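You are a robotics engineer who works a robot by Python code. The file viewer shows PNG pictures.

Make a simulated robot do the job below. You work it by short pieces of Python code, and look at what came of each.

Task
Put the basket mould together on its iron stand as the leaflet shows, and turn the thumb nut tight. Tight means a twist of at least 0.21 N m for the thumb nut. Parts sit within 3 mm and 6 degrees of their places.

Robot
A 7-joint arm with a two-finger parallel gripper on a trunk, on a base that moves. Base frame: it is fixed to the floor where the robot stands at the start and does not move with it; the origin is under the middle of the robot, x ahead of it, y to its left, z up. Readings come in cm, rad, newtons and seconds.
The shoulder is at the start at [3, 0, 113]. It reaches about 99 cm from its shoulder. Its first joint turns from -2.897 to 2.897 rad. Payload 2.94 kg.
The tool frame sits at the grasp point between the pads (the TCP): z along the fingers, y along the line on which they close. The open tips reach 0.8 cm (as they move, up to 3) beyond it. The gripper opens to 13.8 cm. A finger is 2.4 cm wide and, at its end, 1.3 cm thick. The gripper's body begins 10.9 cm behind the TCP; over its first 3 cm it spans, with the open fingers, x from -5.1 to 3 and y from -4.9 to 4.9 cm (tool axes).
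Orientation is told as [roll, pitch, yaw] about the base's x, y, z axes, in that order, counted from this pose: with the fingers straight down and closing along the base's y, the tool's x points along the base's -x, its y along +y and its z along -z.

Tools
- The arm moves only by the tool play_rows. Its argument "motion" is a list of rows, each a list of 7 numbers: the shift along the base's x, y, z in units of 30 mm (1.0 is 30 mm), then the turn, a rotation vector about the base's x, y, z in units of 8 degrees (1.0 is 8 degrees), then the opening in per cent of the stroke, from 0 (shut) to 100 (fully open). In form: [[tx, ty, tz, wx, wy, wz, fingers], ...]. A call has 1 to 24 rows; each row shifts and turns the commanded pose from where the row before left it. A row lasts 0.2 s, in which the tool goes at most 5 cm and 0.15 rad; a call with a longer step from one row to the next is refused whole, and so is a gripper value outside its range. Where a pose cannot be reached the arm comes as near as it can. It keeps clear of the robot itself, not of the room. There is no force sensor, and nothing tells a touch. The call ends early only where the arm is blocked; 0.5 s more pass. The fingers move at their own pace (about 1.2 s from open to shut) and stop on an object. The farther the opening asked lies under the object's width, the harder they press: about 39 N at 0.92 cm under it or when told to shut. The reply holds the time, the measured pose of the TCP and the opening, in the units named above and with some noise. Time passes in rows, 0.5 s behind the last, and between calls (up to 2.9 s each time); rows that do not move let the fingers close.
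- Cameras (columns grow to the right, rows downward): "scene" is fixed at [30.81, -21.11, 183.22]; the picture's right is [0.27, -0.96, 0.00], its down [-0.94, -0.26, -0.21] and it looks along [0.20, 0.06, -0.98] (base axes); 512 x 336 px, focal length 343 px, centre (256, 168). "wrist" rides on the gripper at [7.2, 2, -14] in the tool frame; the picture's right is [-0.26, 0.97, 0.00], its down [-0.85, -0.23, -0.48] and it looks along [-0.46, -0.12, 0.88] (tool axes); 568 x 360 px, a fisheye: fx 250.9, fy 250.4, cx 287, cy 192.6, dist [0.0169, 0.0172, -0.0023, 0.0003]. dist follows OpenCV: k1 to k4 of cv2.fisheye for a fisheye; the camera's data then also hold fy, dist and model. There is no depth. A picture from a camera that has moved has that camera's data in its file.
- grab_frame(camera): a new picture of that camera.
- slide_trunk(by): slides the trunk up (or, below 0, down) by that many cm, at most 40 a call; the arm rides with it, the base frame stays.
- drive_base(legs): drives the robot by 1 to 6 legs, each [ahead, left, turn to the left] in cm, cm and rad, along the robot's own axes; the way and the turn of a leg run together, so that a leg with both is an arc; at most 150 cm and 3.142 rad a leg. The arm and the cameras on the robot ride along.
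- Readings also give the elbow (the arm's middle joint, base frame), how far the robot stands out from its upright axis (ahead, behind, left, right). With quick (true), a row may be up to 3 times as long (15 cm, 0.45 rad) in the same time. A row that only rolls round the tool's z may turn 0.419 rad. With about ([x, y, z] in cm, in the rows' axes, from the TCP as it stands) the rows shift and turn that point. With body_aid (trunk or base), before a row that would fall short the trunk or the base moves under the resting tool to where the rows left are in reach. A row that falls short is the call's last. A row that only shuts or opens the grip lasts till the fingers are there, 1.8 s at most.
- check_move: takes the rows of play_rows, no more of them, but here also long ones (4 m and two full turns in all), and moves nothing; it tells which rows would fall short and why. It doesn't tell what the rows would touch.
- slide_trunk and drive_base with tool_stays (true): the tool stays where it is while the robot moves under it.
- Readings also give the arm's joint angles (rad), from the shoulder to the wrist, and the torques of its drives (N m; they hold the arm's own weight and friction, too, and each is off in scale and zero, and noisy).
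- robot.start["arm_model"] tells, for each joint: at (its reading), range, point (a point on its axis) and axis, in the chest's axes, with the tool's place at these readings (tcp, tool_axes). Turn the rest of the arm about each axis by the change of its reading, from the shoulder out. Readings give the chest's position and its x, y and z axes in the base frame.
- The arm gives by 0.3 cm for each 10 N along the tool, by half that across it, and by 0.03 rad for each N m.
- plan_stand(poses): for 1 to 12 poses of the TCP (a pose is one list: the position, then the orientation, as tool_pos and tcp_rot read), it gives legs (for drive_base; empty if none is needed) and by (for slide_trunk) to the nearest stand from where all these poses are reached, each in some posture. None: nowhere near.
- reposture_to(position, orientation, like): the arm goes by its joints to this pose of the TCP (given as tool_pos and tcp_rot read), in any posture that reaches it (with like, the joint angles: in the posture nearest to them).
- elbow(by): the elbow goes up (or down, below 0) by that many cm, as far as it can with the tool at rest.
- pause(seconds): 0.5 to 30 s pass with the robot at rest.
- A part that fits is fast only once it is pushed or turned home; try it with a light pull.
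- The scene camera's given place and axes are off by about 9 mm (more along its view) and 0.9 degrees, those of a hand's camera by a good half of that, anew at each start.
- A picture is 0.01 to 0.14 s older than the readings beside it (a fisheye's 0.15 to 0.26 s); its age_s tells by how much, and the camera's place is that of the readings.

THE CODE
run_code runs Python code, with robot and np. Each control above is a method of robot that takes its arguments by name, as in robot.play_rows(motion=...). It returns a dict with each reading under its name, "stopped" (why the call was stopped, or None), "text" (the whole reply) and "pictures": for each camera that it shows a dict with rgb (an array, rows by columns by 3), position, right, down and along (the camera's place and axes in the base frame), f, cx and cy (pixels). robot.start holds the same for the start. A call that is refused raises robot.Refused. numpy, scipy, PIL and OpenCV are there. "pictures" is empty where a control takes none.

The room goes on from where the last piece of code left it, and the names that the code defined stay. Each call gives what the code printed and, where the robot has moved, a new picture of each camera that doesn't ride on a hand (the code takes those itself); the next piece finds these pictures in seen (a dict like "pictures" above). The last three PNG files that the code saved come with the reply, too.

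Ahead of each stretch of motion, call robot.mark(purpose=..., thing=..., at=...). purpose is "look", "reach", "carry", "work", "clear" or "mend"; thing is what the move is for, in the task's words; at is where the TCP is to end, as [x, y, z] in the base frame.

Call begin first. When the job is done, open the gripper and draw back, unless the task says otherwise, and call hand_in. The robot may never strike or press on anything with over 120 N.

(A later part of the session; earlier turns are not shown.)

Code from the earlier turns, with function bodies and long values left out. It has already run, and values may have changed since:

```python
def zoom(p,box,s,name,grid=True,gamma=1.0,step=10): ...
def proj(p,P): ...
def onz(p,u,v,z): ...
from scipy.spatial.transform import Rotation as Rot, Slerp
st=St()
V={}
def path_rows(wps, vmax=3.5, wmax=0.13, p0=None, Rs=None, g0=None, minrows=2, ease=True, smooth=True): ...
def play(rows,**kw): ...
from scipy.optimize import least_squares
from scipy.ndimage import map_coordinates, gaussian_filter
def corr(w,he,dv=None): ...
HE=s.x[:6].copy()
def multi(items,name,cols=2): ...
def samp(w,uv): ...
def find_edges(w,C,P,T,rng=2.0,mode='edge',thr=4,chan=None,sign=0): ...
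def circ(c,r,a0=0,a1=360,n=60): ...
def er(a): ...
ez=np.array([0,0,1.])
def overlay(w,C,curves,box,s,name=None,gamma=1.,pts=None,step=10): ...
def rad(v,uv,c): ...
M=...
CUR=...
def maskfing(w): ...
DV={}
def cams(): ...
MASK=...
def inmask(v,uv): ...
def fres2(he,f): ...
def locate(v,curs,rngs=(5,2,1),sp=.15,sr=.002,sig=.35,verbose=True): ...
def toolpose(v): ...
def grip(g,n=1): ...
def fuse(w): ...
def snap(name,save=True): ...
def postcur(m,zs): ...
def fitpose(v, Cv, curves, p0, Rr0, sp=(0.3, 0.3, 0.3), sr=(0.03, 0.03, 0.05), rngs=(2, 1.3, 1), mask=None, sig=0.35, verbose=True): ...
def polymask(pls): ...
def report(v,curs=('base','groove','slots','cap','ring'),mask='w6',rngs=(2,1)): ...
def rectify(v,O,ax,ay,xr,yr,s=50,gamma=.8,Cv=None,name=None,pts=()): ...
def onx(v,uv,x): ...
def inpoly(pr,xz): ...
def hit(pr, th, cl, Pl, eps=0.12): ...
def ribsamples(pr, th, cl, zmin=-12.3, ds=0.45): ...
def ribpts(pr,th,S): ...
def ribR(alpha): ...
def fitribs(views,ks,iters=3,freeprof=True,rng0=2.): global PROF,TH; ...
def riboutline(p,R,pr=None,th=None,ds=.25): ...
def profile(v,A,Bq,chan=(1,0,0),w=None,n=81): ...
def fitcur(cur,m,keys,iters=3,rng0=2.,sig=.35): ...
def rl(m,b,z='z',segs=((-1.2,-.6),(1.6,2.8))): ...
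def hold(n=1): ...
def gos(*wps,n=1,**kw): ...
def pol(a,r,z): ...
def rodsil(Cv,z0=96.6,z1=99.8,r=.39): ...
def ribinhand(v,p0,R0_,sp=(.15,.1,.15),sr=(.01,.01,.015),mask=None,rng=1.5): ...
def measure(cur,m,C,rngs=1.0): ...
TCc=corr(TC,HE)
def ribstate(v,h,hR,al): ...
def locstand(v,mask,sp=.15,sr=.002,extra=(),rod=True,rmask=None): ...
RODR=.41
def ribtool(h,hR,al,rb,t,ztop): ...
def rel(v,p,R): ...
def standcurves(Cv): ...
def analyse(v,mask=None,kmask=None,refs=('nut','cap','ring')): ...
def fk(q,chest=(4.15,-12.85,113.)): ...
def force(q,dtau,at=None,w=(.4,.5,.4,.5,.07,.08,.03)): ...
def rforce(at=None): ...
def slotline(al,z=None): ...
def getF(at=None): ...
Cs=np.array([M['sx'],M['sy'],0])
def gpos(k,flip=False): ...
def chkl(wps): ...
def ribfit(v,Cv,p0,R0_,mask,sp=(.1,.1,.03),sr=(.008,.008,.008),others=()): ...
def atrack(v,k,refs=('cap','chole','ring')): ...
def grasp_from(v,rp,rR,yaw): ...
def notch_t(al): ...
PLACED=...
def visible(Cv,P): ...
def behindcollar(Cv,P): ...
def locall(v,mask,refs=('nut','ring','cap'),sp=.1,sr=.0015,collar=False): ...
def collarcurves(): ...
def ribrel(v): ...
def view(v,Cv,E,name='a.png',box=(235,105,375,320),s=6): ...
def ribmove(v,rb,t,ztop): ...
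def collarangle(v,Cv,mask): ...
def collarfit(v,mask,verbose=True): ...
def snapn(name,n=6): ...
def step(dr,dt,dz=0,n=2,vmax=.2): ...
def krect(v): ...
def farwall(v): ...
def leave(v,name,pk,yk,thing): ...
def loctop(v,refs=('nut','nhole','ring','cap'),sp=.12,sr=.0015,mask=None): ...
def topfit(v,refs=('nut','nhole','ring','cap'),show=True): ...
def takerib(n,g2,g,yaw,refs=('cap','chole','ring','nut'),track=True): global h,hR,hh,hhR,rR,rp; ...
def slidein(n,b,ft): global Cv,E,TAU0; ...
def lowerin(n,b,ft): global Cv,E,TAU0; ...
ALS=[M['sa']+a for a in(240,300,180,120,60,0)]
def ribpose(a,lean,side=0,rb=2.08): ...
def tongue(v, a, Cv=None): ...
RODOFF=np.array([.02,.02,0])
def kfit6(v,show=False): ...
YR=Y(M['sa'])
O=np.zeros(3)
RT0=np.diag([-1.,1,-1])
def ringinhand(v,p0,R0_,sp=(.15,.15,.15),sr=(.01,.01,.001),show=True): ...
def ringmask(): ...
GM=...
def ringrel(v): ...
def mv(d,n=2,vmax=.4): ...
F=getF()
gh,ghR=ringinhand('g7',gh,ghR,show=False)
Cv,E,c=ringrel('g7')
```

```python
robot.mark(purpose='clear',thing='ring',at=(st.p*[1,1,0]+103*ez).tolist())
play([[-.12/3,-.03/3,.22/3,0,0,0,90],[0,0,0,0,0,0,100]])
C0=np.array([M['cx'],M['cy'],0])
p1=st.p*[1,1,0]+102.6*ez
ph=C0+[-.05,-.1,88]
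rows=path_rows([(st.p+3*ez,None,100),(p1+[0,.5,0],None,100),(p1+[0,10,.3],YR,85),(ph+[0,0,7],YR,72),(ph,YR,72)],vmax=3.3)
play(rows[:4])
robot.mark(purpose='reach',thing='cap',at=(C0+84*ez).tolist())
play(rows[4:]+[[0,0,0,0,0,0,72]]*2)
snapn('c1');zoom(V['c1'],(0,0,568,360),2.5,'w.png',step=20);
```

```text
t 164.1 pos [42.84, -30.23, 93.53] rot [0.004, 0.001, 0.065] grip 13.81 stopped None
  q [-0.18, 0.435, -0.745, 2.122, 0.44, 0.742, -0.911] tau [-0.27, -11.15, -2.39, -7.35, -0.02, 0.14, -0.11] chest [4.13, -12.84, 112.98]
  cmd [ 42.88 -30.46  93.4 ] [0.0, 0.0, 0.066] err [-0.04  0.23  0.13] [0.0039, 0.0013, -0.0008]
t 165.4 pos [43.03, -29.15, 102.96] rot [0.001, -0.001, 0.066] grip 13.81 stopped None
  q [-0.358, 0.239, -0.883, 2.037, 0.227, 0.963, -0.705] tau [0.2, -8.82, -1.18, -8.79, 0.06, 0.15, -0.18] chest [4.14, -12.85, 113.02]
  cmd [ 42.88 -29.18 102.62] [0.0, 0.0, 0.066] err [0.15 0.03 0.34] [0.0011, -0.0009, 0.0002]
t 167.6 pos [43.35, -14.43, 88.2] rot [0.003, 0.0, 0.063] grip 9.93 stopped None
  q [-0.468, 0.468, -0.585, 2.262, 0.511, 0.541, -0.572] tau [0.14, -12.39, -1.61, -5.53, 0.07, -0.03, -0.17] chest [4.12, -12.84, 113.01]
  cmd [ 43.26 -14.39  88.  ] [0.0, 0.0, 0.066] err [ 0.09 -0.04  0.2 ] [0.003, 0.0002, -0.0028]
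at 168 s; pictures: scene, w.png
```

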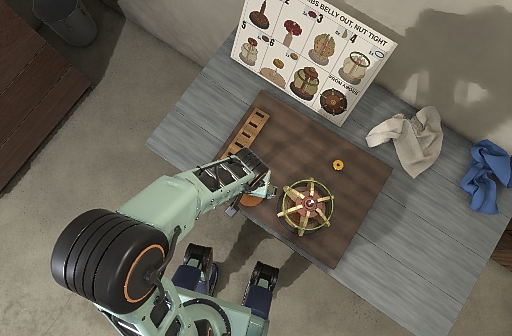

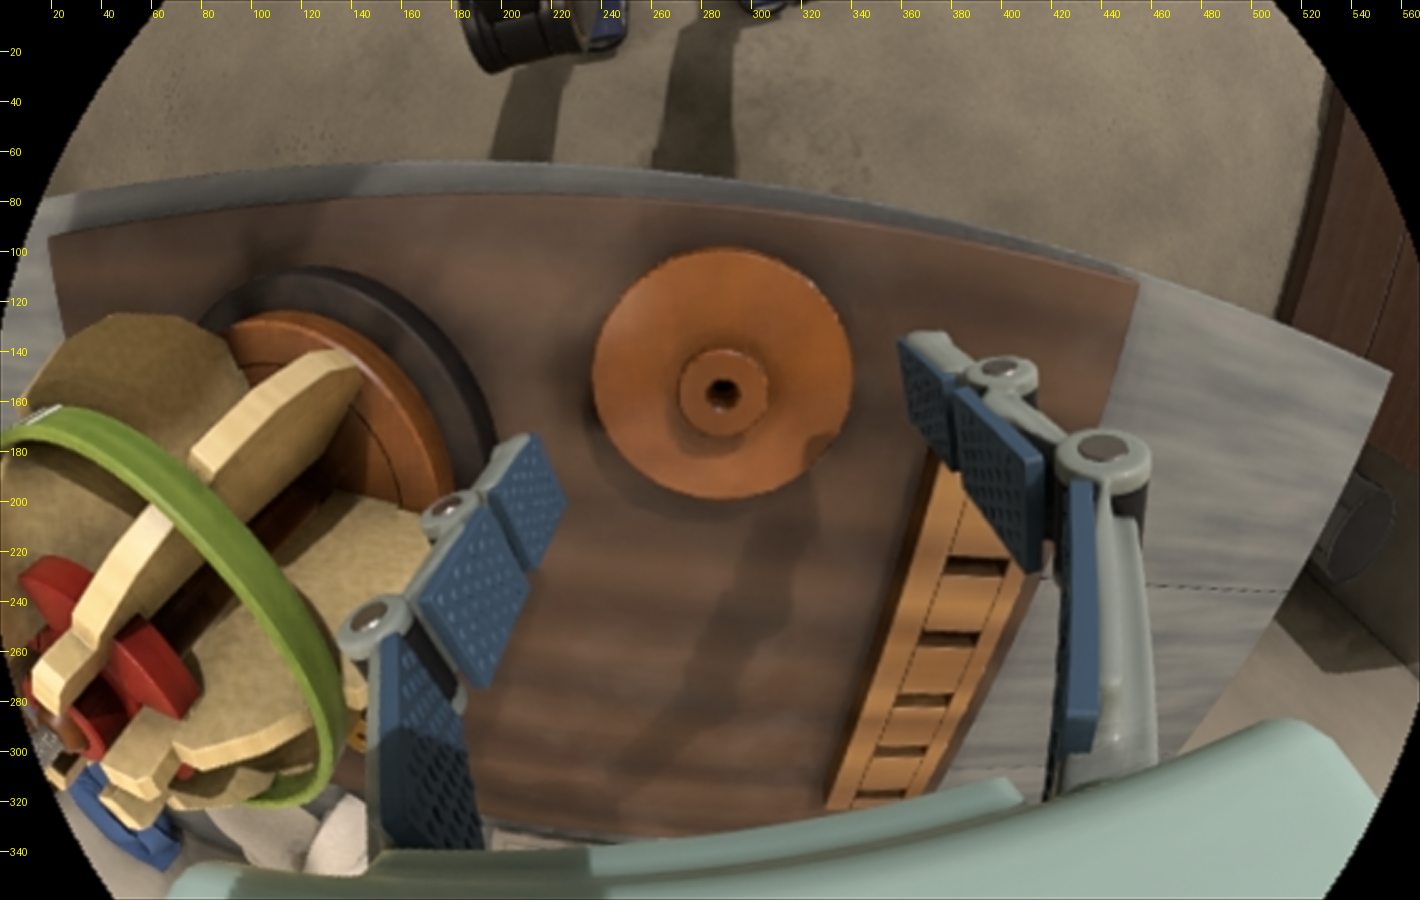

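```python
C6=cams()['r6a']
for z in(82.1,83.1): print([onz(C6,*uv,z) for uv in((153,172),(138,141))])
MASK['c1']=GM[1:2]
Cv=locate('c1',('cap','chole'),rngs=(2,1),sp=.07,sr=.0012)
p,R=toolpose('c1');print(p-st.p,R.T@(C0+M['cz']*ez-p))
v='c1'
for z,rs in((M['cz'],np.linspace(3.7,4.7,101)),(M['czh'],np.linspace(1,1.8,81)),(M['czh'],np.linspace(.2,.8,61))):
    o=[]
    for a in range(0,360,45):
        prof=np.mean([samp(V[v],proj(Cv,C0+rs[:,None]*er(a+da)+z*ez)) for da in np.linspace(-10,10,7)],0)
        g=np.abs(np.gradient(gaussian_filter(prof[:,0],2)));o.append(round(float(rs[g.argmax()]),2))
    print(o)
zoom(V['c1'],(225,85,355,215),8,'a.png',gamma=.8);
```

```text
[array([46.55, -7.03, 82.1 ]), array([47.95, -2.14, 82.1 ])]
[array([47.31, -7.01, 83.1 ]), array([48.66, -2.28, 83.1 ])]
c1 dv [-0.07  0.03 -0.05] [0.4  0.79 0.04] n 49 med px 0.22074899994182096
[0.08 0.05 0.11] [0.02 0.03 5.52]
[4.2, 4.12, 4.15, 4.24, 4.24, 4.16, 4.19, 4.21]
[1.35, 1.28, 1.35, 1.41, 1.41, 1.35, 1.33, 1.36]
[0.45, 0.47, 0.49, 0.47, 0.47, 0.48, 0.54, 0.47]
at 168 s; pictures: a.png
```

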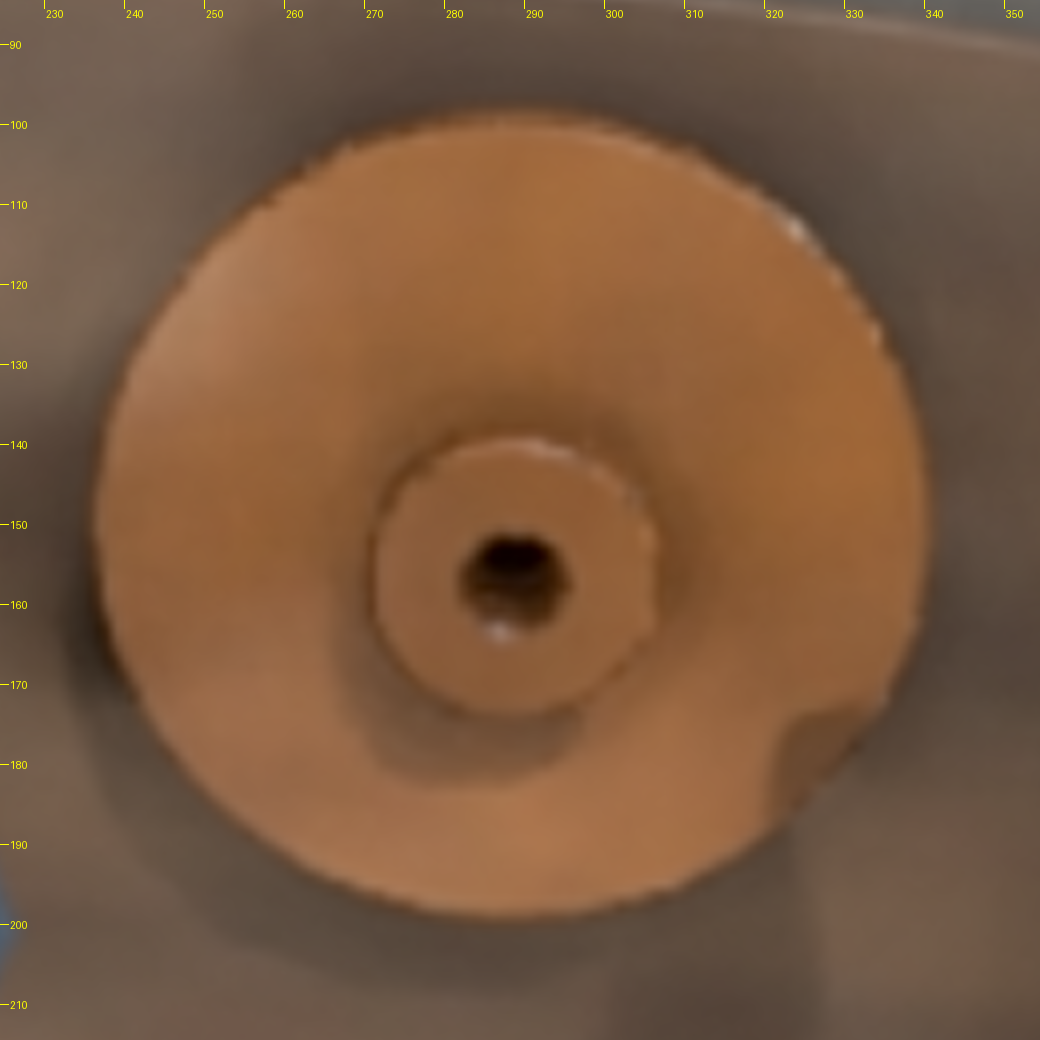

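```python
tg=V['c1']['cp']+(C0+84.0*ez)-p
gos((tg,YR,70),vmax=1.8,n=1)
grip(55);play(hold(1))
snapn('c2')
capc=[(circ(O,4.19,n=80),dict(chan=[1,0,-.6],thr=3,rng=1.5)),(circ([0,0,1.04],.47,n=24),dict(chan=[1,0,0],thr=4,rng=1.2))]
def capinhand(v,p0,R0_,sp=(.15,.15,.15),sr=(.01,.01,.001),show=True):
    p,R,E=fitpose(v,TCc,capc,p0,R0_,sp=sp,sr=sr,rngs=(2.2,1.4,1))
    print('cap in tool',p,np.degrees(Rot.from_matrix(R@RT0.T).as_rotvec()),'hole',p+R@[0,0,1.04])
    if show: overlay(V[v],TCc,[c[0][0]@R.T+p for c in capc],(205,85,375,235),7,'a.png',gamma=.8,pts=E,step=20)
    return p,R
ch,chR=capinhand('c2',np.array([0,0,1.42]),RT0)
```

```text
t 168.8 pos [43.2, -14.25, 83.85] rot [0.003, 0.0, 0.063] grip 9.69 stopped None
  q [-0.37, 0.562, -0.468, 2.267, 0.614, 0.435, -0.661] tau [0.29, -13.45, -1.51, -4.76, 0.06, 0.04, -0.17] chest [4.13, -12.84, 113.01]
  cmd [ 43.23 -14.33  83.89] [0.0, 0.0, 0.066] err [-0.03  0.08 -0.04] [0.003, 0.0002, -0.0028]
t 169.6 pos [43.2, -14.24, 83.87] rot [0.003, -0.002, 0.063] grip 8.34 stopped None
  q [-0.37, 0.562, -0.468, 2.269, 0.614, 0.435, -0.661] tau [-0.53, -12.98, -1.84, -4.83, -0.04, 0.07, -0.08] chest [4.13, -12.84, 113.01]
  cmd [ 43.23 -14.33  83.89] [0.0, 0.0, 0.066] err [-0.03  0.09 -0.02] [0.0031, -0.0018, -0.0028]
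t 169.9 pos [43.2, -14.24, 83.87] rot [0.003, -0.002, 0.063] grip 8.34 stopped None
  q [-0.37, 0.562, -0.468, 2.269, 0.614, 0.435, -0.661] tau [0.13, -12.96, -1.54, -4.81, 0.08, 0.07, -0.19] chest [4.13, -12.84, 113.01]
  cmd [ 43.23 -14.33  83.89] [0.0, 0.0, 0.066] err [-0.03  0.09 -0.02] [0.0031, -0.0018, -0.0028]
fit dx [-0.07  0.01 -0.03] [ 0.24 -0.79 -0.  ] sd [0.01 0.01 0.02] [0.19 0.18 0.06] n 97 med 0.14
cap in tool [-0.07  0.01  1.39] [ 0.24 -0.79 -0.  ] hole [-0.05  0.02  0.35]
at 170 s; pictures: scene, a.png
```

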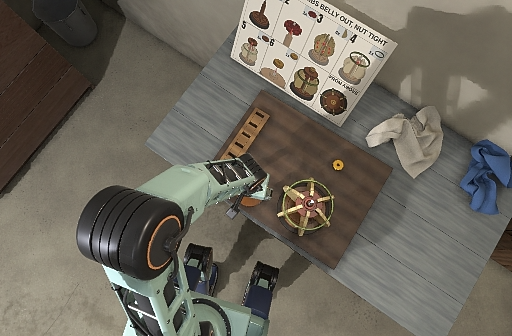

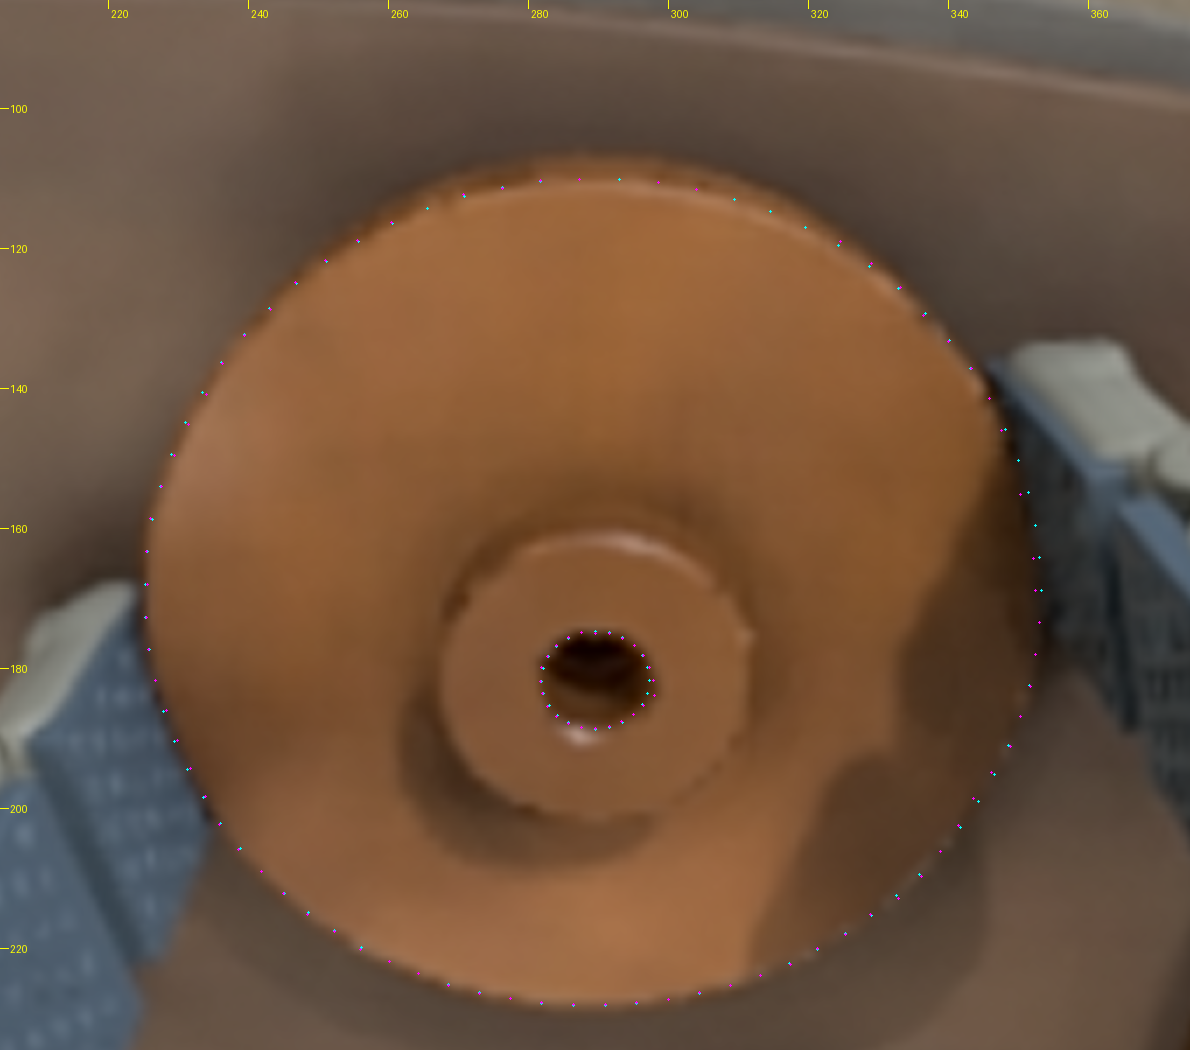

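```python
ch,chR=capinhand('c2',np.array([0,0,1.36]),RT0,sp=(.15,.15,.05),sr=(.002,.002,.001),show=False)
pt=Cs+103.5*ez-np.array([.05,.08,0])
robot.mark(purpose='carry',thing='cap',at=(Cs+98.5*ez).tolist())
gos((st.p+5*ez,YR,55),(st.p*[1,1,0]+[0,-1.5,98],YR,55),(pt+[0,10.5,-.5],YR,55),(pt+[0,5.6,0],YR,55),vmax=3.2,n=2)
snapn('c3');ch3,chR3=capinhand('c3',ch,chR,sp=(.1,.1,.05),sr=(.004,.004,.001),show=False)
zoom(V['c3'],(100,20,420,260),4,'a.png',gamma=.8,step=20);
```

```text
fit dx [-0.06  0.02 -0.01] [ 0.07 -0.2   0.  ] sd [0.01 0.01 0.01] [0.1  0.1  0.06] n 98 med 0.21
cap in tool [-0.06  0.02  1.35] [ 0.07 -0.2   0.  ] hole [-0.05  0.02  0.31]
t 172.5 pos [43.06, -24.37, 103.58] rot [0.003, 0.0, 0.063] grip 8.34 stopped None
  q [-0.489, 0.161, -0.869, 2.084, 0.152, 0.962, -0.52] tau [0.24, -8.52, -1.06, -9.0, -0.06, 0.14, -0.18] chest [4.13, -12.84, 113.05]
  cmd [ 42.81 -24.79 103.5 ] [0.0, 0.0, 0.066] err [0.25 0.42 0.08] [0.003, 0.0002, -0.0028]
fit dx [-0.   -0.01  0.04] [ 0.39 -0.32  0.  ] sd [0.01 0.01 0.02] [0.16 0.16 0.06] n 85 med 0.23
cap in tool [-0.06  0.01  1.39] [ 0.46 -0.52 -0.  ] hole [-0.05  0.02  0.35]
at 173 s; pictures: scene, a.png
```

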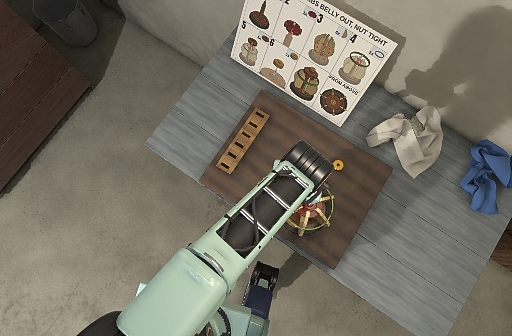

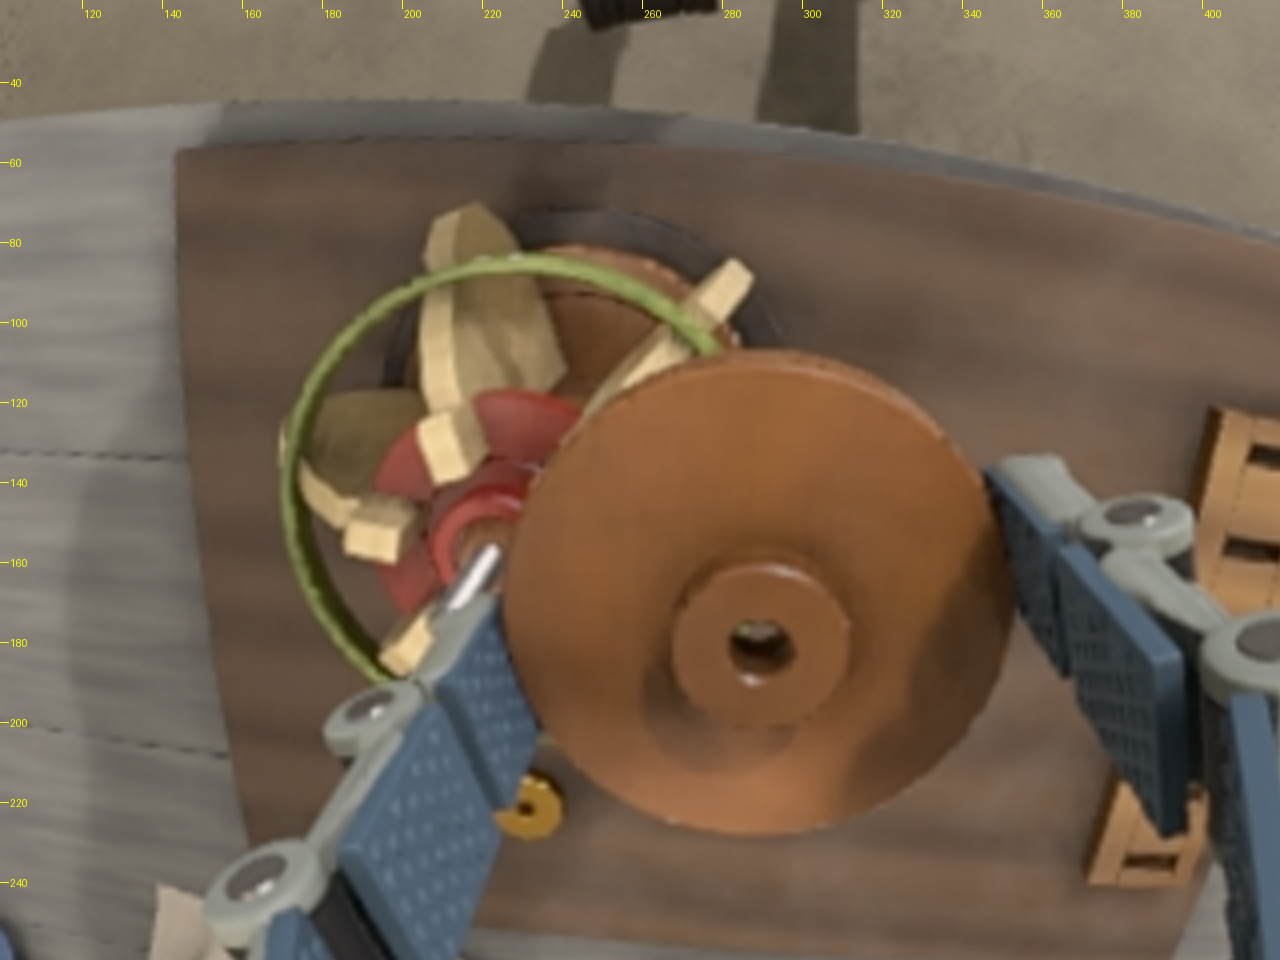

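```python
for i,a in enumerate(ALS): PLACED[i]=list(ribpose(a,0))
capm=[tuple(x) for x in proj(TCc,circ([0,0,-.3],4.5,n=30)[0]@chR.T+ch)]
CM=[capm,[(206,168),(226,164),(240,210),(200,290),(120,345),(110,250),(178,195)],[(343,132),(368,130),(440,175),(440,320),(385,240),(350,170)],GM[1]]
RC=np.r_[Cs[:2],93.42]
def ringW(c,Cv):
    d=Cv['position']-c;a0=np.degrees(np.arctan2(d[1],d[0]))
    return [circ(c,6.18,a0-60,a0+60,n=30),circ(c,6.52,a0+70,a0+290,n=50),circ(c+[0,0,-1.12],6.52,a0-40,a0+40,n=16)][:2]
def loccap(v,mask,fitring=False,rod=False,nut=True,sp=.1,sr=.0012,extra=()):
    global RC
    MASK[v]=mask;x=np.zeros(9)
    for rg in (2.2,1.4,1):
        Cv=corr(V[v],HE,x[:6]);c=RC+x[6:]
        cur=[(CUR[k][0](M),CUR[k][1],1,0) for k in('base','groove')]+([(CUR[k][0](M),CUR[k][1],.5,0) for k in('nut','nhole')] if nut else [])
        if rod: rs_=rodsil(Cv,*rod,RODR);cur+=[((rs_[0]+RODOFF,rs_[1]),dict(thr=3,rng=1.5),1,0)]
        cur+=[(q,dict(chan=[-.5,1,-.5],thr=2,rng=1.3),1,1) for q in ringW(c,Cv)]
        cur+=[(q,kw,1,0) for q,kw in extra]
        obs=[]
        for (P,T),kw,w,isr in cur:
            kw=dict(kw);kw['rng']=kw.get('rng',2)*rg;ok,e,n=find_edges(V[v],Cv,P,T,**kw);ok&=~inmask(v,e)&visible(Cv,P)&~behindcollar(Cv,P)
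            if not isr and P[0,2]<90:
                f=(Cv['position'][2]-92.9)/(Cv['position'][2]-P[:,2]);q=Cv['position']+(P-Cv['position'])*f[:,None];rr=np.linalg.norm((q-RC)[:,:2],axis=1);ok&=np.abs(rr-6.35)>.5
            obs.append((P[ok]-isr*x[6:],e[ok],n[ok],np.full(ok.sum(),w),np.full(ok.sum(),isr)))
        P,E,N,Wt,I=[np.concatenate([o[i] for o in obs]) for i in range(5)]
        def rs(x):
            r=((proj(corr(V[v],HE,x[:6]),P+I[:,None]*x[6:])-E)*N).sum(1)/.35/max(1,rg/1.3)
            return np.r_[x/np.r_[[sp]*3,[sr]*3,[.2,.2,.03] if fitring else [.01]*3],Wt*np.sign(r)*np.sqrt(np.log1p(r**2))]
        s=least_squares(rs,x);x=s.x
    DV[v]=x[:6];Cv=corr(V[v],HE,x[:6])
    if fitring: RC=RC+x[6:]
    print(v,'dv',x[:3],x[3:6]*1000,'ring',RC-Cs,[(len(o[0]),round(float(np.median(np.abs(((proj(Cv,o[0]+o[4][:,None]*x[6:])-o[1])*o[2]).sum(1)))),2) if len(o[0]) else 0) for o in obs])
    return Cv,E
Cv,E=loccap('c3',CM,fitring=True,rod=(96.6,98.6))
print(toolpose('c3')[0]-V['c3']['cp'])
def showcap(v,Cv,E,box=(160,60,320,240),s=6):
    overlay(V[v],Cv,[CUR[k][0](M)[0] for k in['base','groove','nut']]+[q[0] for q in ringW(RC,Cv)]+[rodsil(Cv,96.6,99.8,RODR)[0]+RODOFF]+[riboutline(p_,R_,ds=.6) for p_,R_ in PLACED],box,s,'a.png',gamma=.8,pts=E,step=20)
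showcap('c3',Cv,E)
```

```text
c3 dv [-0.16 -0.15 -0.02] [-0.23  0.05 -0.07] ring [ 0.01 -0.18 93.42] [(5, 0.2), (4, 0.13), (13, 1.15), (0, 0), (9, 0.07), (18, 0.12), (21, 0.08)]
[0.12 0.26 0.12]
at 173 s; pictures: a.png
```

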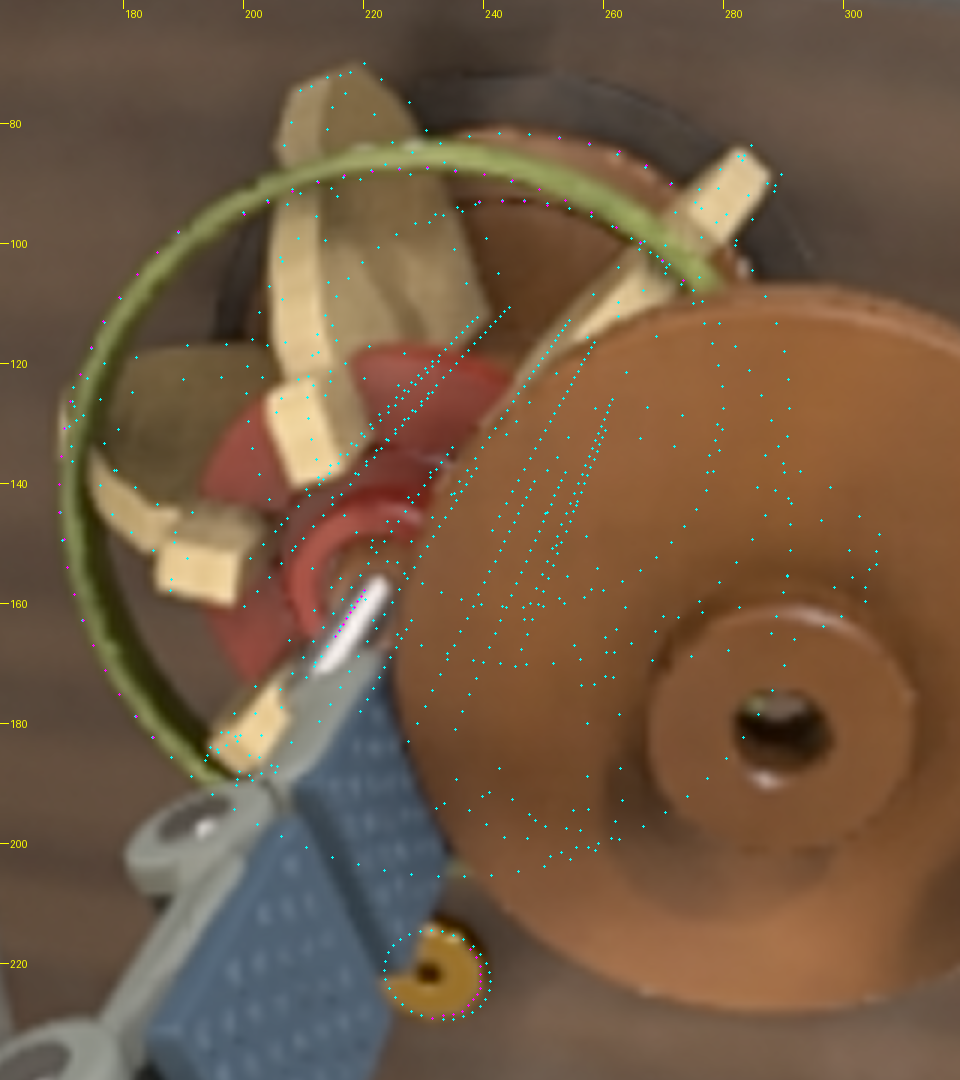

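```python
RC=np.r_[Cs[:2],93.42]
Cv,E=loccap('c3',CM,fitring=True)
print(toolpose('c3')[0]-V['c3']['cp'])
hub=circ(np.r_[Cs[:2],96.18],.89,n=30)
showcap('c3',Cv,np.r_[E,proj(Cv,hub[0])],box=(160,60,300,240),s=6)
```

```text
c3 dv [-0.1  -0.05 -0.02] [-0.18  0.24  0.18] ring [ 0.07 -0.08 93.42] [(6, 0.38), (4, 0.26), (13, 0.56), (0, 0), (18, 0.13), (21, 0.07)]
[0.18 0.36 0.12]
at 173 s; pictures: a.png
```

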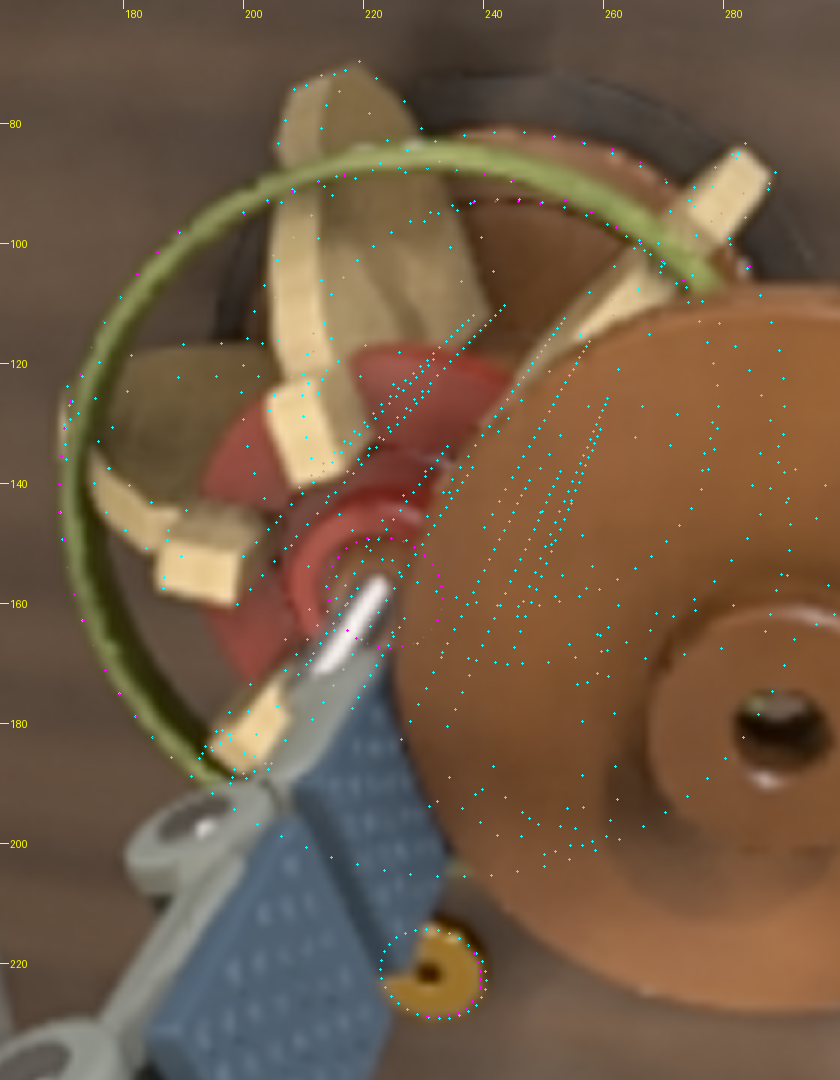

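```python
HOLE=np.array([-.05,.02,.33]);HB=HOLE+[0,0,1.4]
def caprel(v,**kw):
    Cv,E=loccap(v,CM,**kw);p,R=toolpose(v);q=p+R@HB-Cs-RODOFF
    print(' hole bottom rel',q,'tilt',np.degrees(-R[:2,2]),'tcp vis-cmd',p-V[v]['cp']);return Cv,E,q
p,R=toolpose('c3');q=p+R@HB-Cs-RODOFF
tg=st.p-q*[1,1,0]+[0,0,-.15]
gos((tg,YR,55),vmax=1.8,n=2)
TAU0=np.array(st.last['joint torques'])
snapn('c4');Cv,E,q=caprel('c4');showcap('c4',Cv,E,box=(205,50,375,240),s=6)
```

```text
t 174.0 pos [42.84, -30.52, 103.5] rot [0.003, -0.002, 0.063] grip 8.34 stopped None
  q [-0.356, 0.253, -0.929, 2.019, 0.246, 0.984, -0.754] tau [-0.54, -9.35, -1.9, -8.29, -0.1, -0.02, -0.09] chest [4.13, -12.84, 113.0]
  cmd [ 42.66 -30.68 103.35] [0.0, 0.0, 0.066] err [0.18 0.16 0.15] [0.0031, -0.0018, -0.0028]
c4 dv [ 0.05 -0.14 -0.03] [ 0.93  0.29 -0.09] ring [ 0.07 -0.08 93.42] [(6, 0.68), (14, 0.49), (4, 0.34), (0, 0), (30, 0.18), (10, 0.09)]
 hole bottom rel [ -0.05  -0.25 101.73] tilt [-0.01 -0.18] tcp vis-cmd [0.12 0.11 0.11]
at 174 s; pictures: scene, a.png
```

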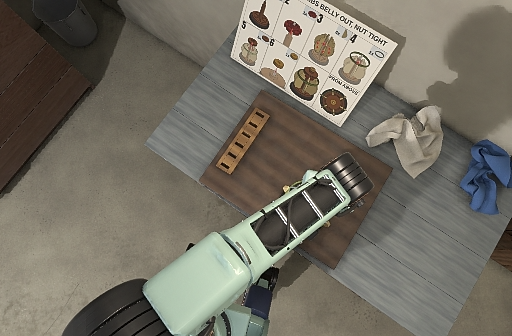

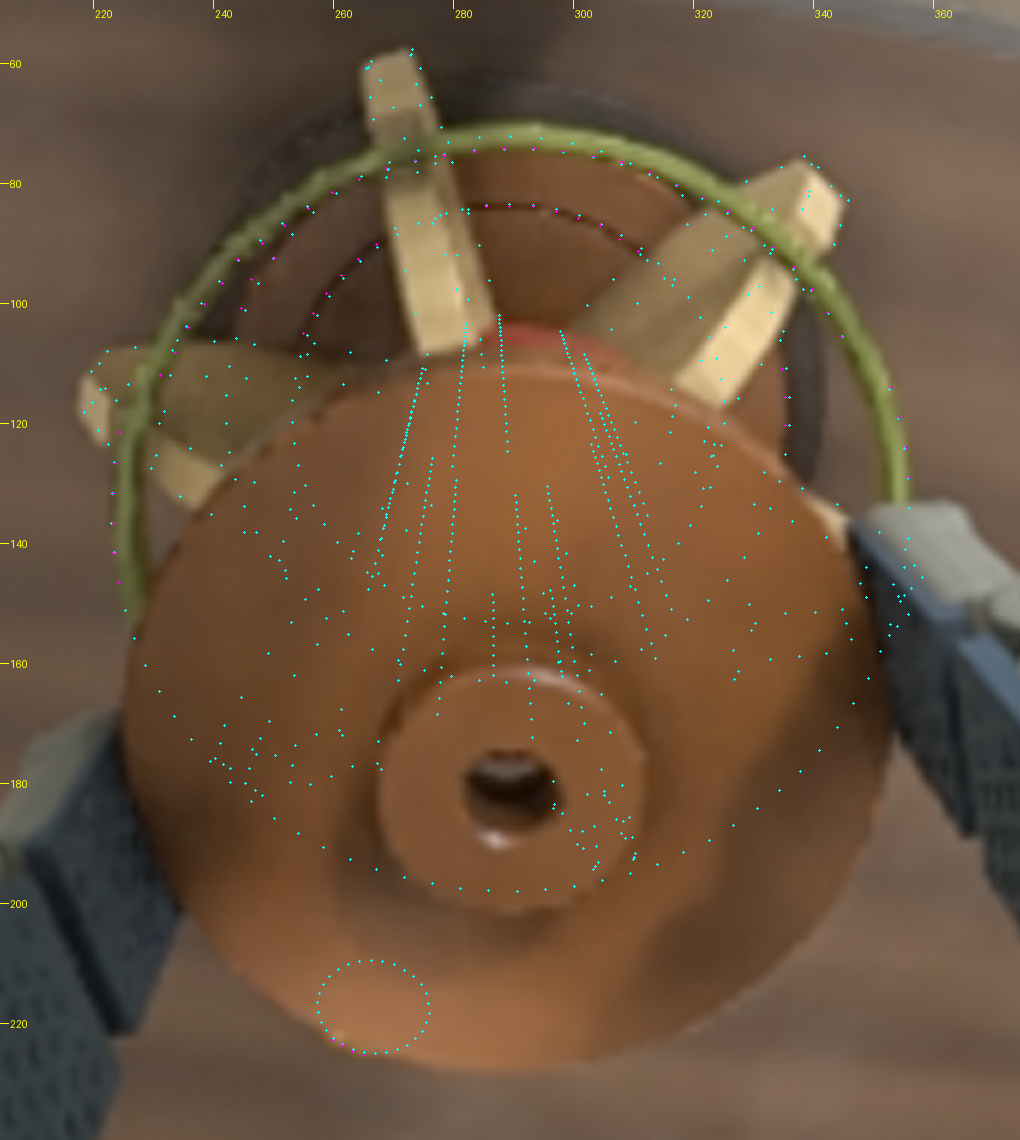

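```python
RC0=RC.copy()
Cv,E,q=caprel('c4',fitring=True,nut=False)
RC1=RC.copy()
for v in('c3',): loccap(v,CM,nut=True);print(toolpose(v)[0]-V[v]['cp'])
print(V['c4']['tp'],V['c4']['pos0'],V['c4']['position'])
```

```text
c4 dv [ 0.05 -0.01 -0.04] [ 0.08 -0.15  0.  ] ring [ 0.07  0.06 93.42] [(6, 0.17), (14, 0.1), (30, 0.13), (10, 0.08)]
 hole bottom rel [ -0.05  -0.12 101.73] tilt [-0.04 -0.13] tcp vis-cmd [0.12 0.24 0.11]
c3 dv [-0.1   0.08 -0.03] [ 0.02 -0.35  0.14] ring [ 0.07  0.06 93.42] [(8, 0.78), (3, 0.16), (12, 0.24), (0, 0), (18, 0.11), (21, 0.07)]
[0.18 0.49 0.12]
[ 42.84 -30.52 103.5 ] [ 35.27 -28.95 117.35] [ 35.36 -29.06 117.35]
at 174 s; pictures: none, as the robot has not moved
```

```python
mv([.05,.12,-1.25],n=2,vmax=.45);F=getF()
snapn('c5');Cv,E,q=caprel('c5',nut=False)
multi([zoom(V[v],(275,168,303,196),20,None,gamma=.6) for v in('c4','c5')],'a.png',2)
```

```text
t 175.1 pos [42.78, -30.24, 102.1] rot [0.003, -0.002, 0.063] grip 8.34 stopped None
  q [-0.342, 0.274, -0.913, 2.04, 0.269, 0.951, -0.77] tau [-0.53, -9.64, -1.92, -8.2, -0.09, -0.03, -0.09] chest [4.12, -12.84, 113.01]
  cmd [ 42.71 -30.56 102.1 ] [0.0, 0.0, 0.066] err [0.07 0.32 0.  ] [0.0031, -0.0018, -0.0028]
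  force r,t,z [0.03 0.02 0.31]
c5 dv [-0.07 -0.09 -0.03] [-0.35 -0.01 -0.1 ] ring [ 0.07  0.06 93.42] [(4, 0.18), (13, 0.08), (30, 0.19), (10, 0.17)]
 hole bottom rel [ -0.15  -0.02 100.4 ] tilt [-0.02 -0.16] tcp vis-cmd [-0.02  0.22  0.03]
at 175 s; pictures: scene, a.png
```

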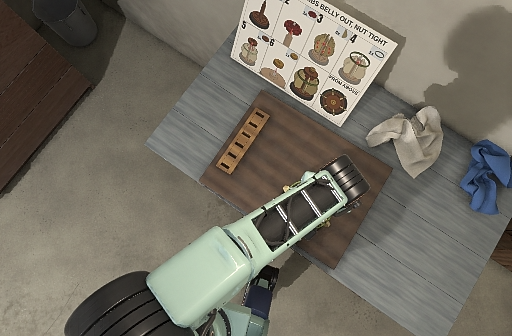

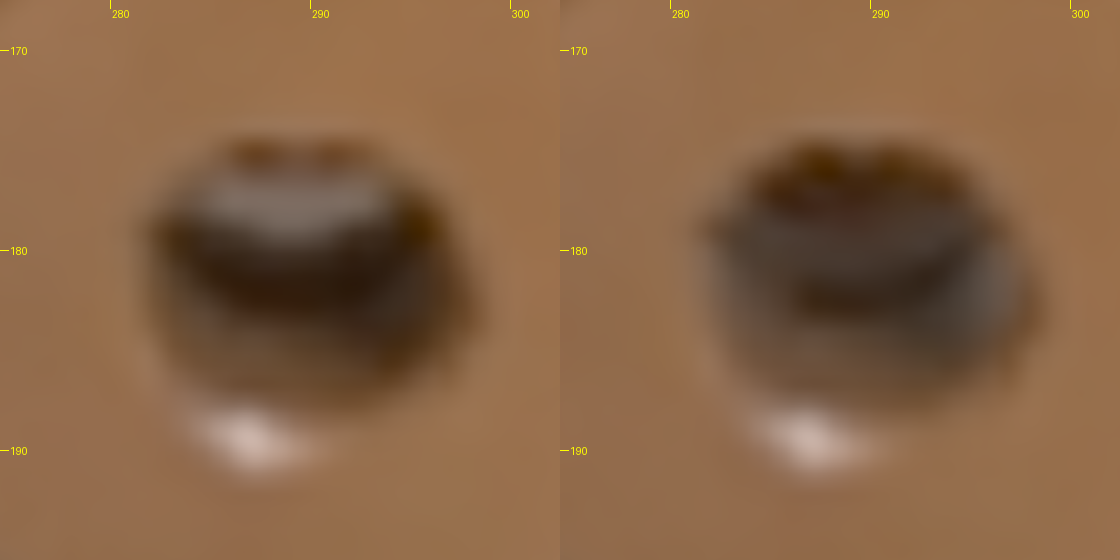

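```python
mv([.15,.01,-.1],n=2,vmax=.3)
snapn('c6');Cv,E,q=caprel('c6',nut=False)
if np.hypot(*q[:2])<.07:
    TAU0=np.array(st.last['joint torques'])
    mv([-q[0]*.7,-q[1]*.7,-.55],n=2,vmax=.2);F=getF()
    snapn('c7');Cv,E,q=caprel('c7',nut=False)
    multi([zoom(V[v],(275,168,303,196),20,None,gamma=.6) for v in('c6','c7')],'a.png',2)
```

```text
t 175.8 pos [42.97, -30.3, 102.14] rot [0.003, 0.0, 0.063] grip 8.34 stopped None
  q [-0.342, 0.279, -0.911, 2.035, 0.272, 0.953, -0.77] tau [0.25, -9.16, -1.55, -8.2, 0.08, -0.03, -0.17] chest [4.12, -12.84, 113.01]
  cmd [ 42.86 -30.55 102.  ] [0.0, 0.0, 0.066] err [0.11 0.25 0.14] [0.003, 0.0002, -0.0028]
c6 dv [-0.06 -0.01 -0.05] [-0.07  0.28 -0.02] ring [ 0.07  0.06 93.42] [(5, 0.27), (13, 0.09), (30, 0.14), (11, 0.05)]
 hole bottom rel [  0.06   0.05 100.38] tilt [ 0.01 -0.17] tcp vis-cmd [0.04 0.28 0.11]
at 176 s; pictures: scene
```

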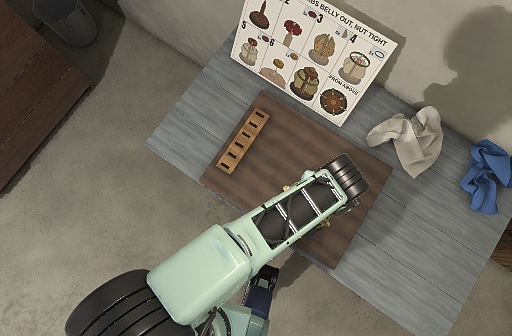

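```python
TAU0=np.array(st.last['joint torques'])
mv([-.01,-.04,-.55],n=2,vmax=.2);F=getF()
snapn('c7');Cv,E,q=caprel('c7',nut=False)
multi([zoom(V[v],(275,168,303,196),20,None,gamma=.6) for v in('c6','c7')],'a.png',2)
```

```text
t 176.9 pos [42.89, -30.21, 101.67] rot [0.003, -0.002, 0.063] grip 8.34 stopped None
  q [-0.332, 0.288, -0.904, 2.044, 0.283, 0.939, -0.78] tau [-0.17, -9.34, -1.74, -8.54, 0.07, 0.01, -0.13] chest [4.13, -12.84, 113.0]
  cmd [ 42.85 -30.59 101.45] [0.0, 0.0, 0.066] err [0.04 0.38 0.22] [0.0031, -0.0018, -0.0028]
  force r,t,z [-0.1   0.11  1.13]
c7 dv [-0.06 -0.03 -0.02] [-0.14  0.05 -0.03] ring [ 0.07  0.06 93.42] [(5, 0.31), (13, 0.08), (30, 0.18), (11, 0.1)]
 hole bottom rel [ 0.03  0.02 99.87] tilt [-0.09 -0.12] tcp vis-cmd [0.01 0.29 0.15]
at 177 s; pictures: scene, a.png
```

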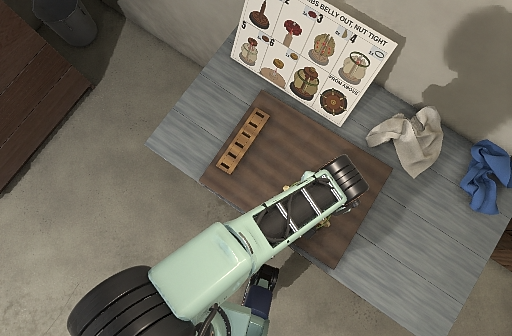

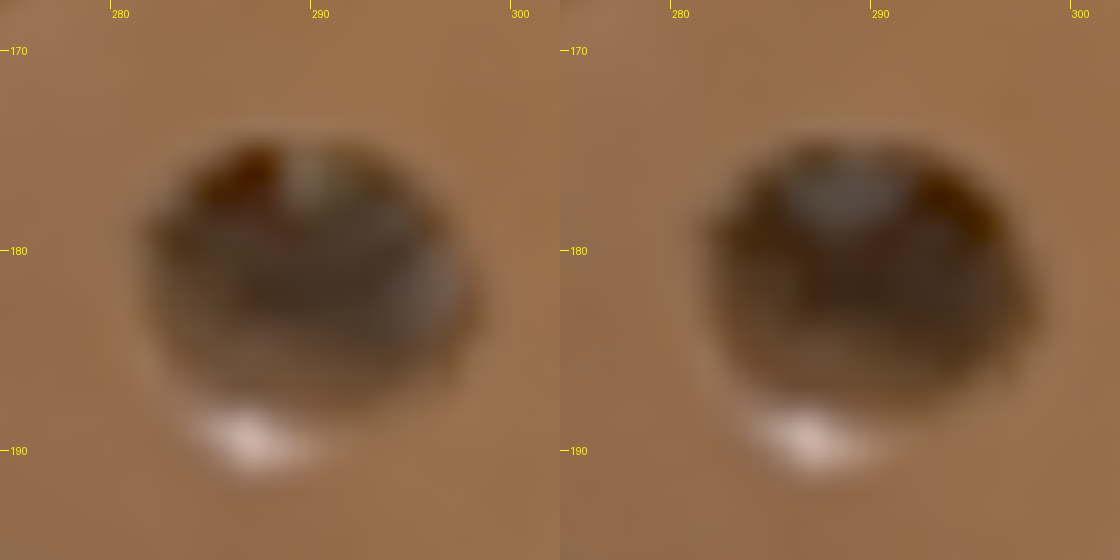

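```python
mv([0,0,-.5],n=1,vmax=.3);F=getF()
if F[2]>-3 and np.hypot(*F[:2])<4:
    mv([0,0,-1.1],n=2,vmax=.4);F=getF()
snapn('c8');Cv,E,q=caprel('c8',nut=False);capinhand('c8',ch,chR,sp=(.1,.1,.05),sr=(.004,.004,.001),show=False)
zoom(V['c8'],(205,50,375,240),5,'a.png',gamma=.7);
```

```text
t 177.6 pos [42.89, -30.31, 101.05] rot [0.003, 0.0, 0.063] grip 8.34 stopped None
  q [-0.325, 0.298, -0.897, 2.049, 0.293, 0.929, -0.791] tau [-0.12, -10.16, -1.7, -8.21, 0.05, -0.1, -0.12] chest [4.13, -12.84, 113.0]
  cmd [ 42.85 -30.59 100.95] [0.0, 0.0, 0.066] err [0.04 0.28 0.1 ] [0.003, 0.0002, -0.0028]
  force r,t,z [ 0.1  -0.15  1.6 ]
t 178.7 pos [42.97, -30.43, 99.77] rot [0.003, -0.002, 0.063] grip 8.34 stopped None
  q [-0.304, 0.321, -0.88, 2.065, 0.319, 0.897, -0.813] tau [-0.4, -10.35, -2.13, -7.85, -0.04, 0.0, -0.13] chest [4.12, -12.84, 113.01]
  cmd [ 42.85 -30.59  99.85] [0.0, 0.0, 0.066] err [ 0.12  0.16 -0.08] [0.0031, -0.0018, -0.0028]
  force r,t,z [-0.48 -0.17  2.15]
c8 dv [-0.03  0.03 -0.01] [0.09 0.13 0.03] ring [ 0.07  0.06 93.42] [(4, 0.13), (13, 0.07), (30, 0.17), (10, 0.12)]
 hole bottom rel [ 0.01 -0.06 98.08] tilt [-0.   -0.18] tcp vis-cmd [-0.    0.21 -0.04]
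fit dx [-0.03 -0.06  0.07] [-0.17 -0.17 -0.  ] sd [0.01 0.01 0.02] [0.17 0.18 0.06] n 74 med 0.24
cap in tool [-0.09 -0.04  1.42] [-0.09 -0.37  0.  ] hole [-0.08 -0.04  0.38]
at 179 s; pictures: scene, a.png
```

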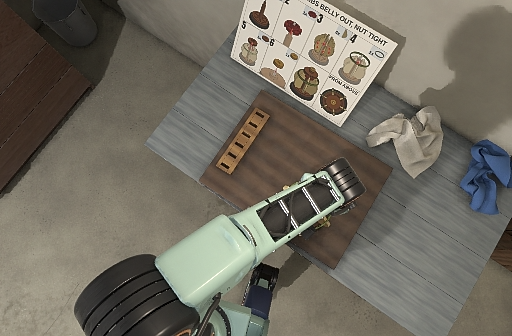

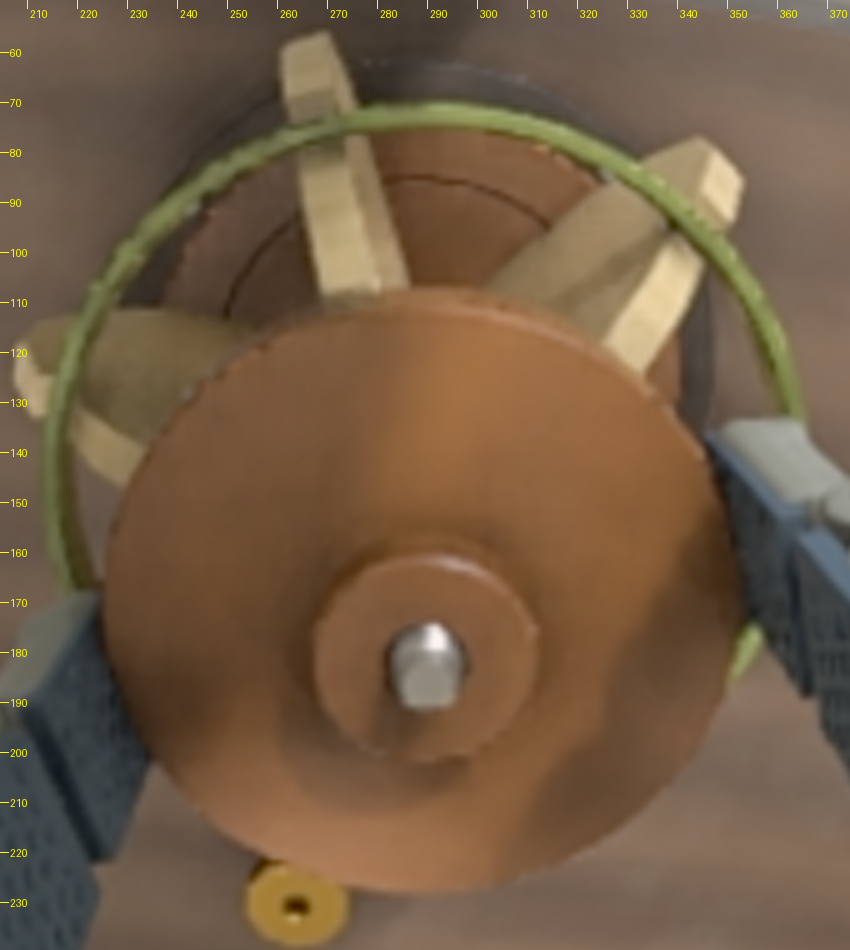

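```python
robot.mark(purpose='work',thing='cap',at=(st.p-1.5*ez).tolist())
TAU0=np.array(st.last['joint torques'])
mv([0,.02,-.55],n=1,vmax=.3);F=getF()
if F[2]>-4:
    mv([0,0,-.6],n=1,vmax=.3);F=getF()
if F[2]>-4:
    mv([0,0,-.35],n=2,vmax=.3);F=getF()
snapn('c9');Cv,E,q=caprel('c9',nut=False);a_,b_=capinhand('c9',ch,chR,sp=(.1,.1,.1),sr=(.006,.006,.001),show=False)
p,R=toolpose('c9');print('cap top',p+R@a_-Cs)
zoom(V['c9'],(205,50,375,240),5,'a.png',gamma=.7);
```

```text
t 179.4 pos [42.85, -30.41, 99.32] rot [0.003, -0.002, 0.063] grip 8.34 stopped None
  q [-0.295, 0.328, -0.873, 2.072, 0.33, 0.883, -0.824] tau [0.28, -9.5, -1.75, -7.8, 0.08, -0.01, -0.17] chest [4.13, -12.84, 113.0]
  cmd [ 42.85 -30.57  99.3 ] [0.0, 0.0, 0.066] err [0.   0.16 0.02] [0.0031, -0.0018, -0.0028]
  force r,t,z [ 0.37  0.19 -1.98]
t 180.1 pos [42.92, -30.23, 98.56] rot [0.003, 0.0, 0.063] grip 8.34 stopped None
  q [-0.29, 0.34, -0.864, 2.08, 0.34, 0.867, -0.831] tau [0.09, -10.57, -2.02, -7.65, 0.09, 0.09, -0.17] chest [4.13, -12.84, 113.01]
  cmd [ 42.85 -30.57  98.7 ] [0.0, 0.0, 0.066] err [ 0.07  0.34 -0.14] [0.003, 0.0002, -0.0028]
  force r,t,z [0.07 0.51 0.18]
t 181.0 pos [42.86, -30.48, 98.65] rot [0.003, -0.002, 0.063] grip 8.34 stopped None
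  q [-0.286, 0.342, -0.862, 2.077, 0.344, 0.867, -0.833] tau [-0.3, -9.06, -1.71, -6.5, 0.02, -0.16, -0.11] chest [4.09, -12.82, 113.01]
  cmd [ 42.85 -30.57  98.35] [0.0, 0.0, 0.066] err [0.01 0.09 0.3 ] [0.0031, -0.0018, -0.0028]
  force r,t,z [ 0.58 -0.22 -5.23]
c9 dv [ 0.04  0.11 -0.  ] [-0.11 -1.01  0.13] ring [ 0.07  0.06 93.42] [(3, 0.31), (13, 0.21), (30, 0.16), (12, 0.2)]
 hole bottom rel [-0.02  0.02 96.98] tilt [-0.13 -0.16] tcp vis-cmd [-0.04  0.27  0.36]
fit dx [-0.03  0.01  0.06] [ 0.55 -0.35  0.  ] sd [0.01 0.01 0.02] [0.22 0.22 0.06] n 82 med 0.33
cap in tool [-0.08  0.03  1.41] [ 0.62 -0.55 -0.  ] hole [-0.07  0.04  0.37]
cap top [ 0.03  0.05 97.29]
at 181 s; pictures: scene, a.png
```

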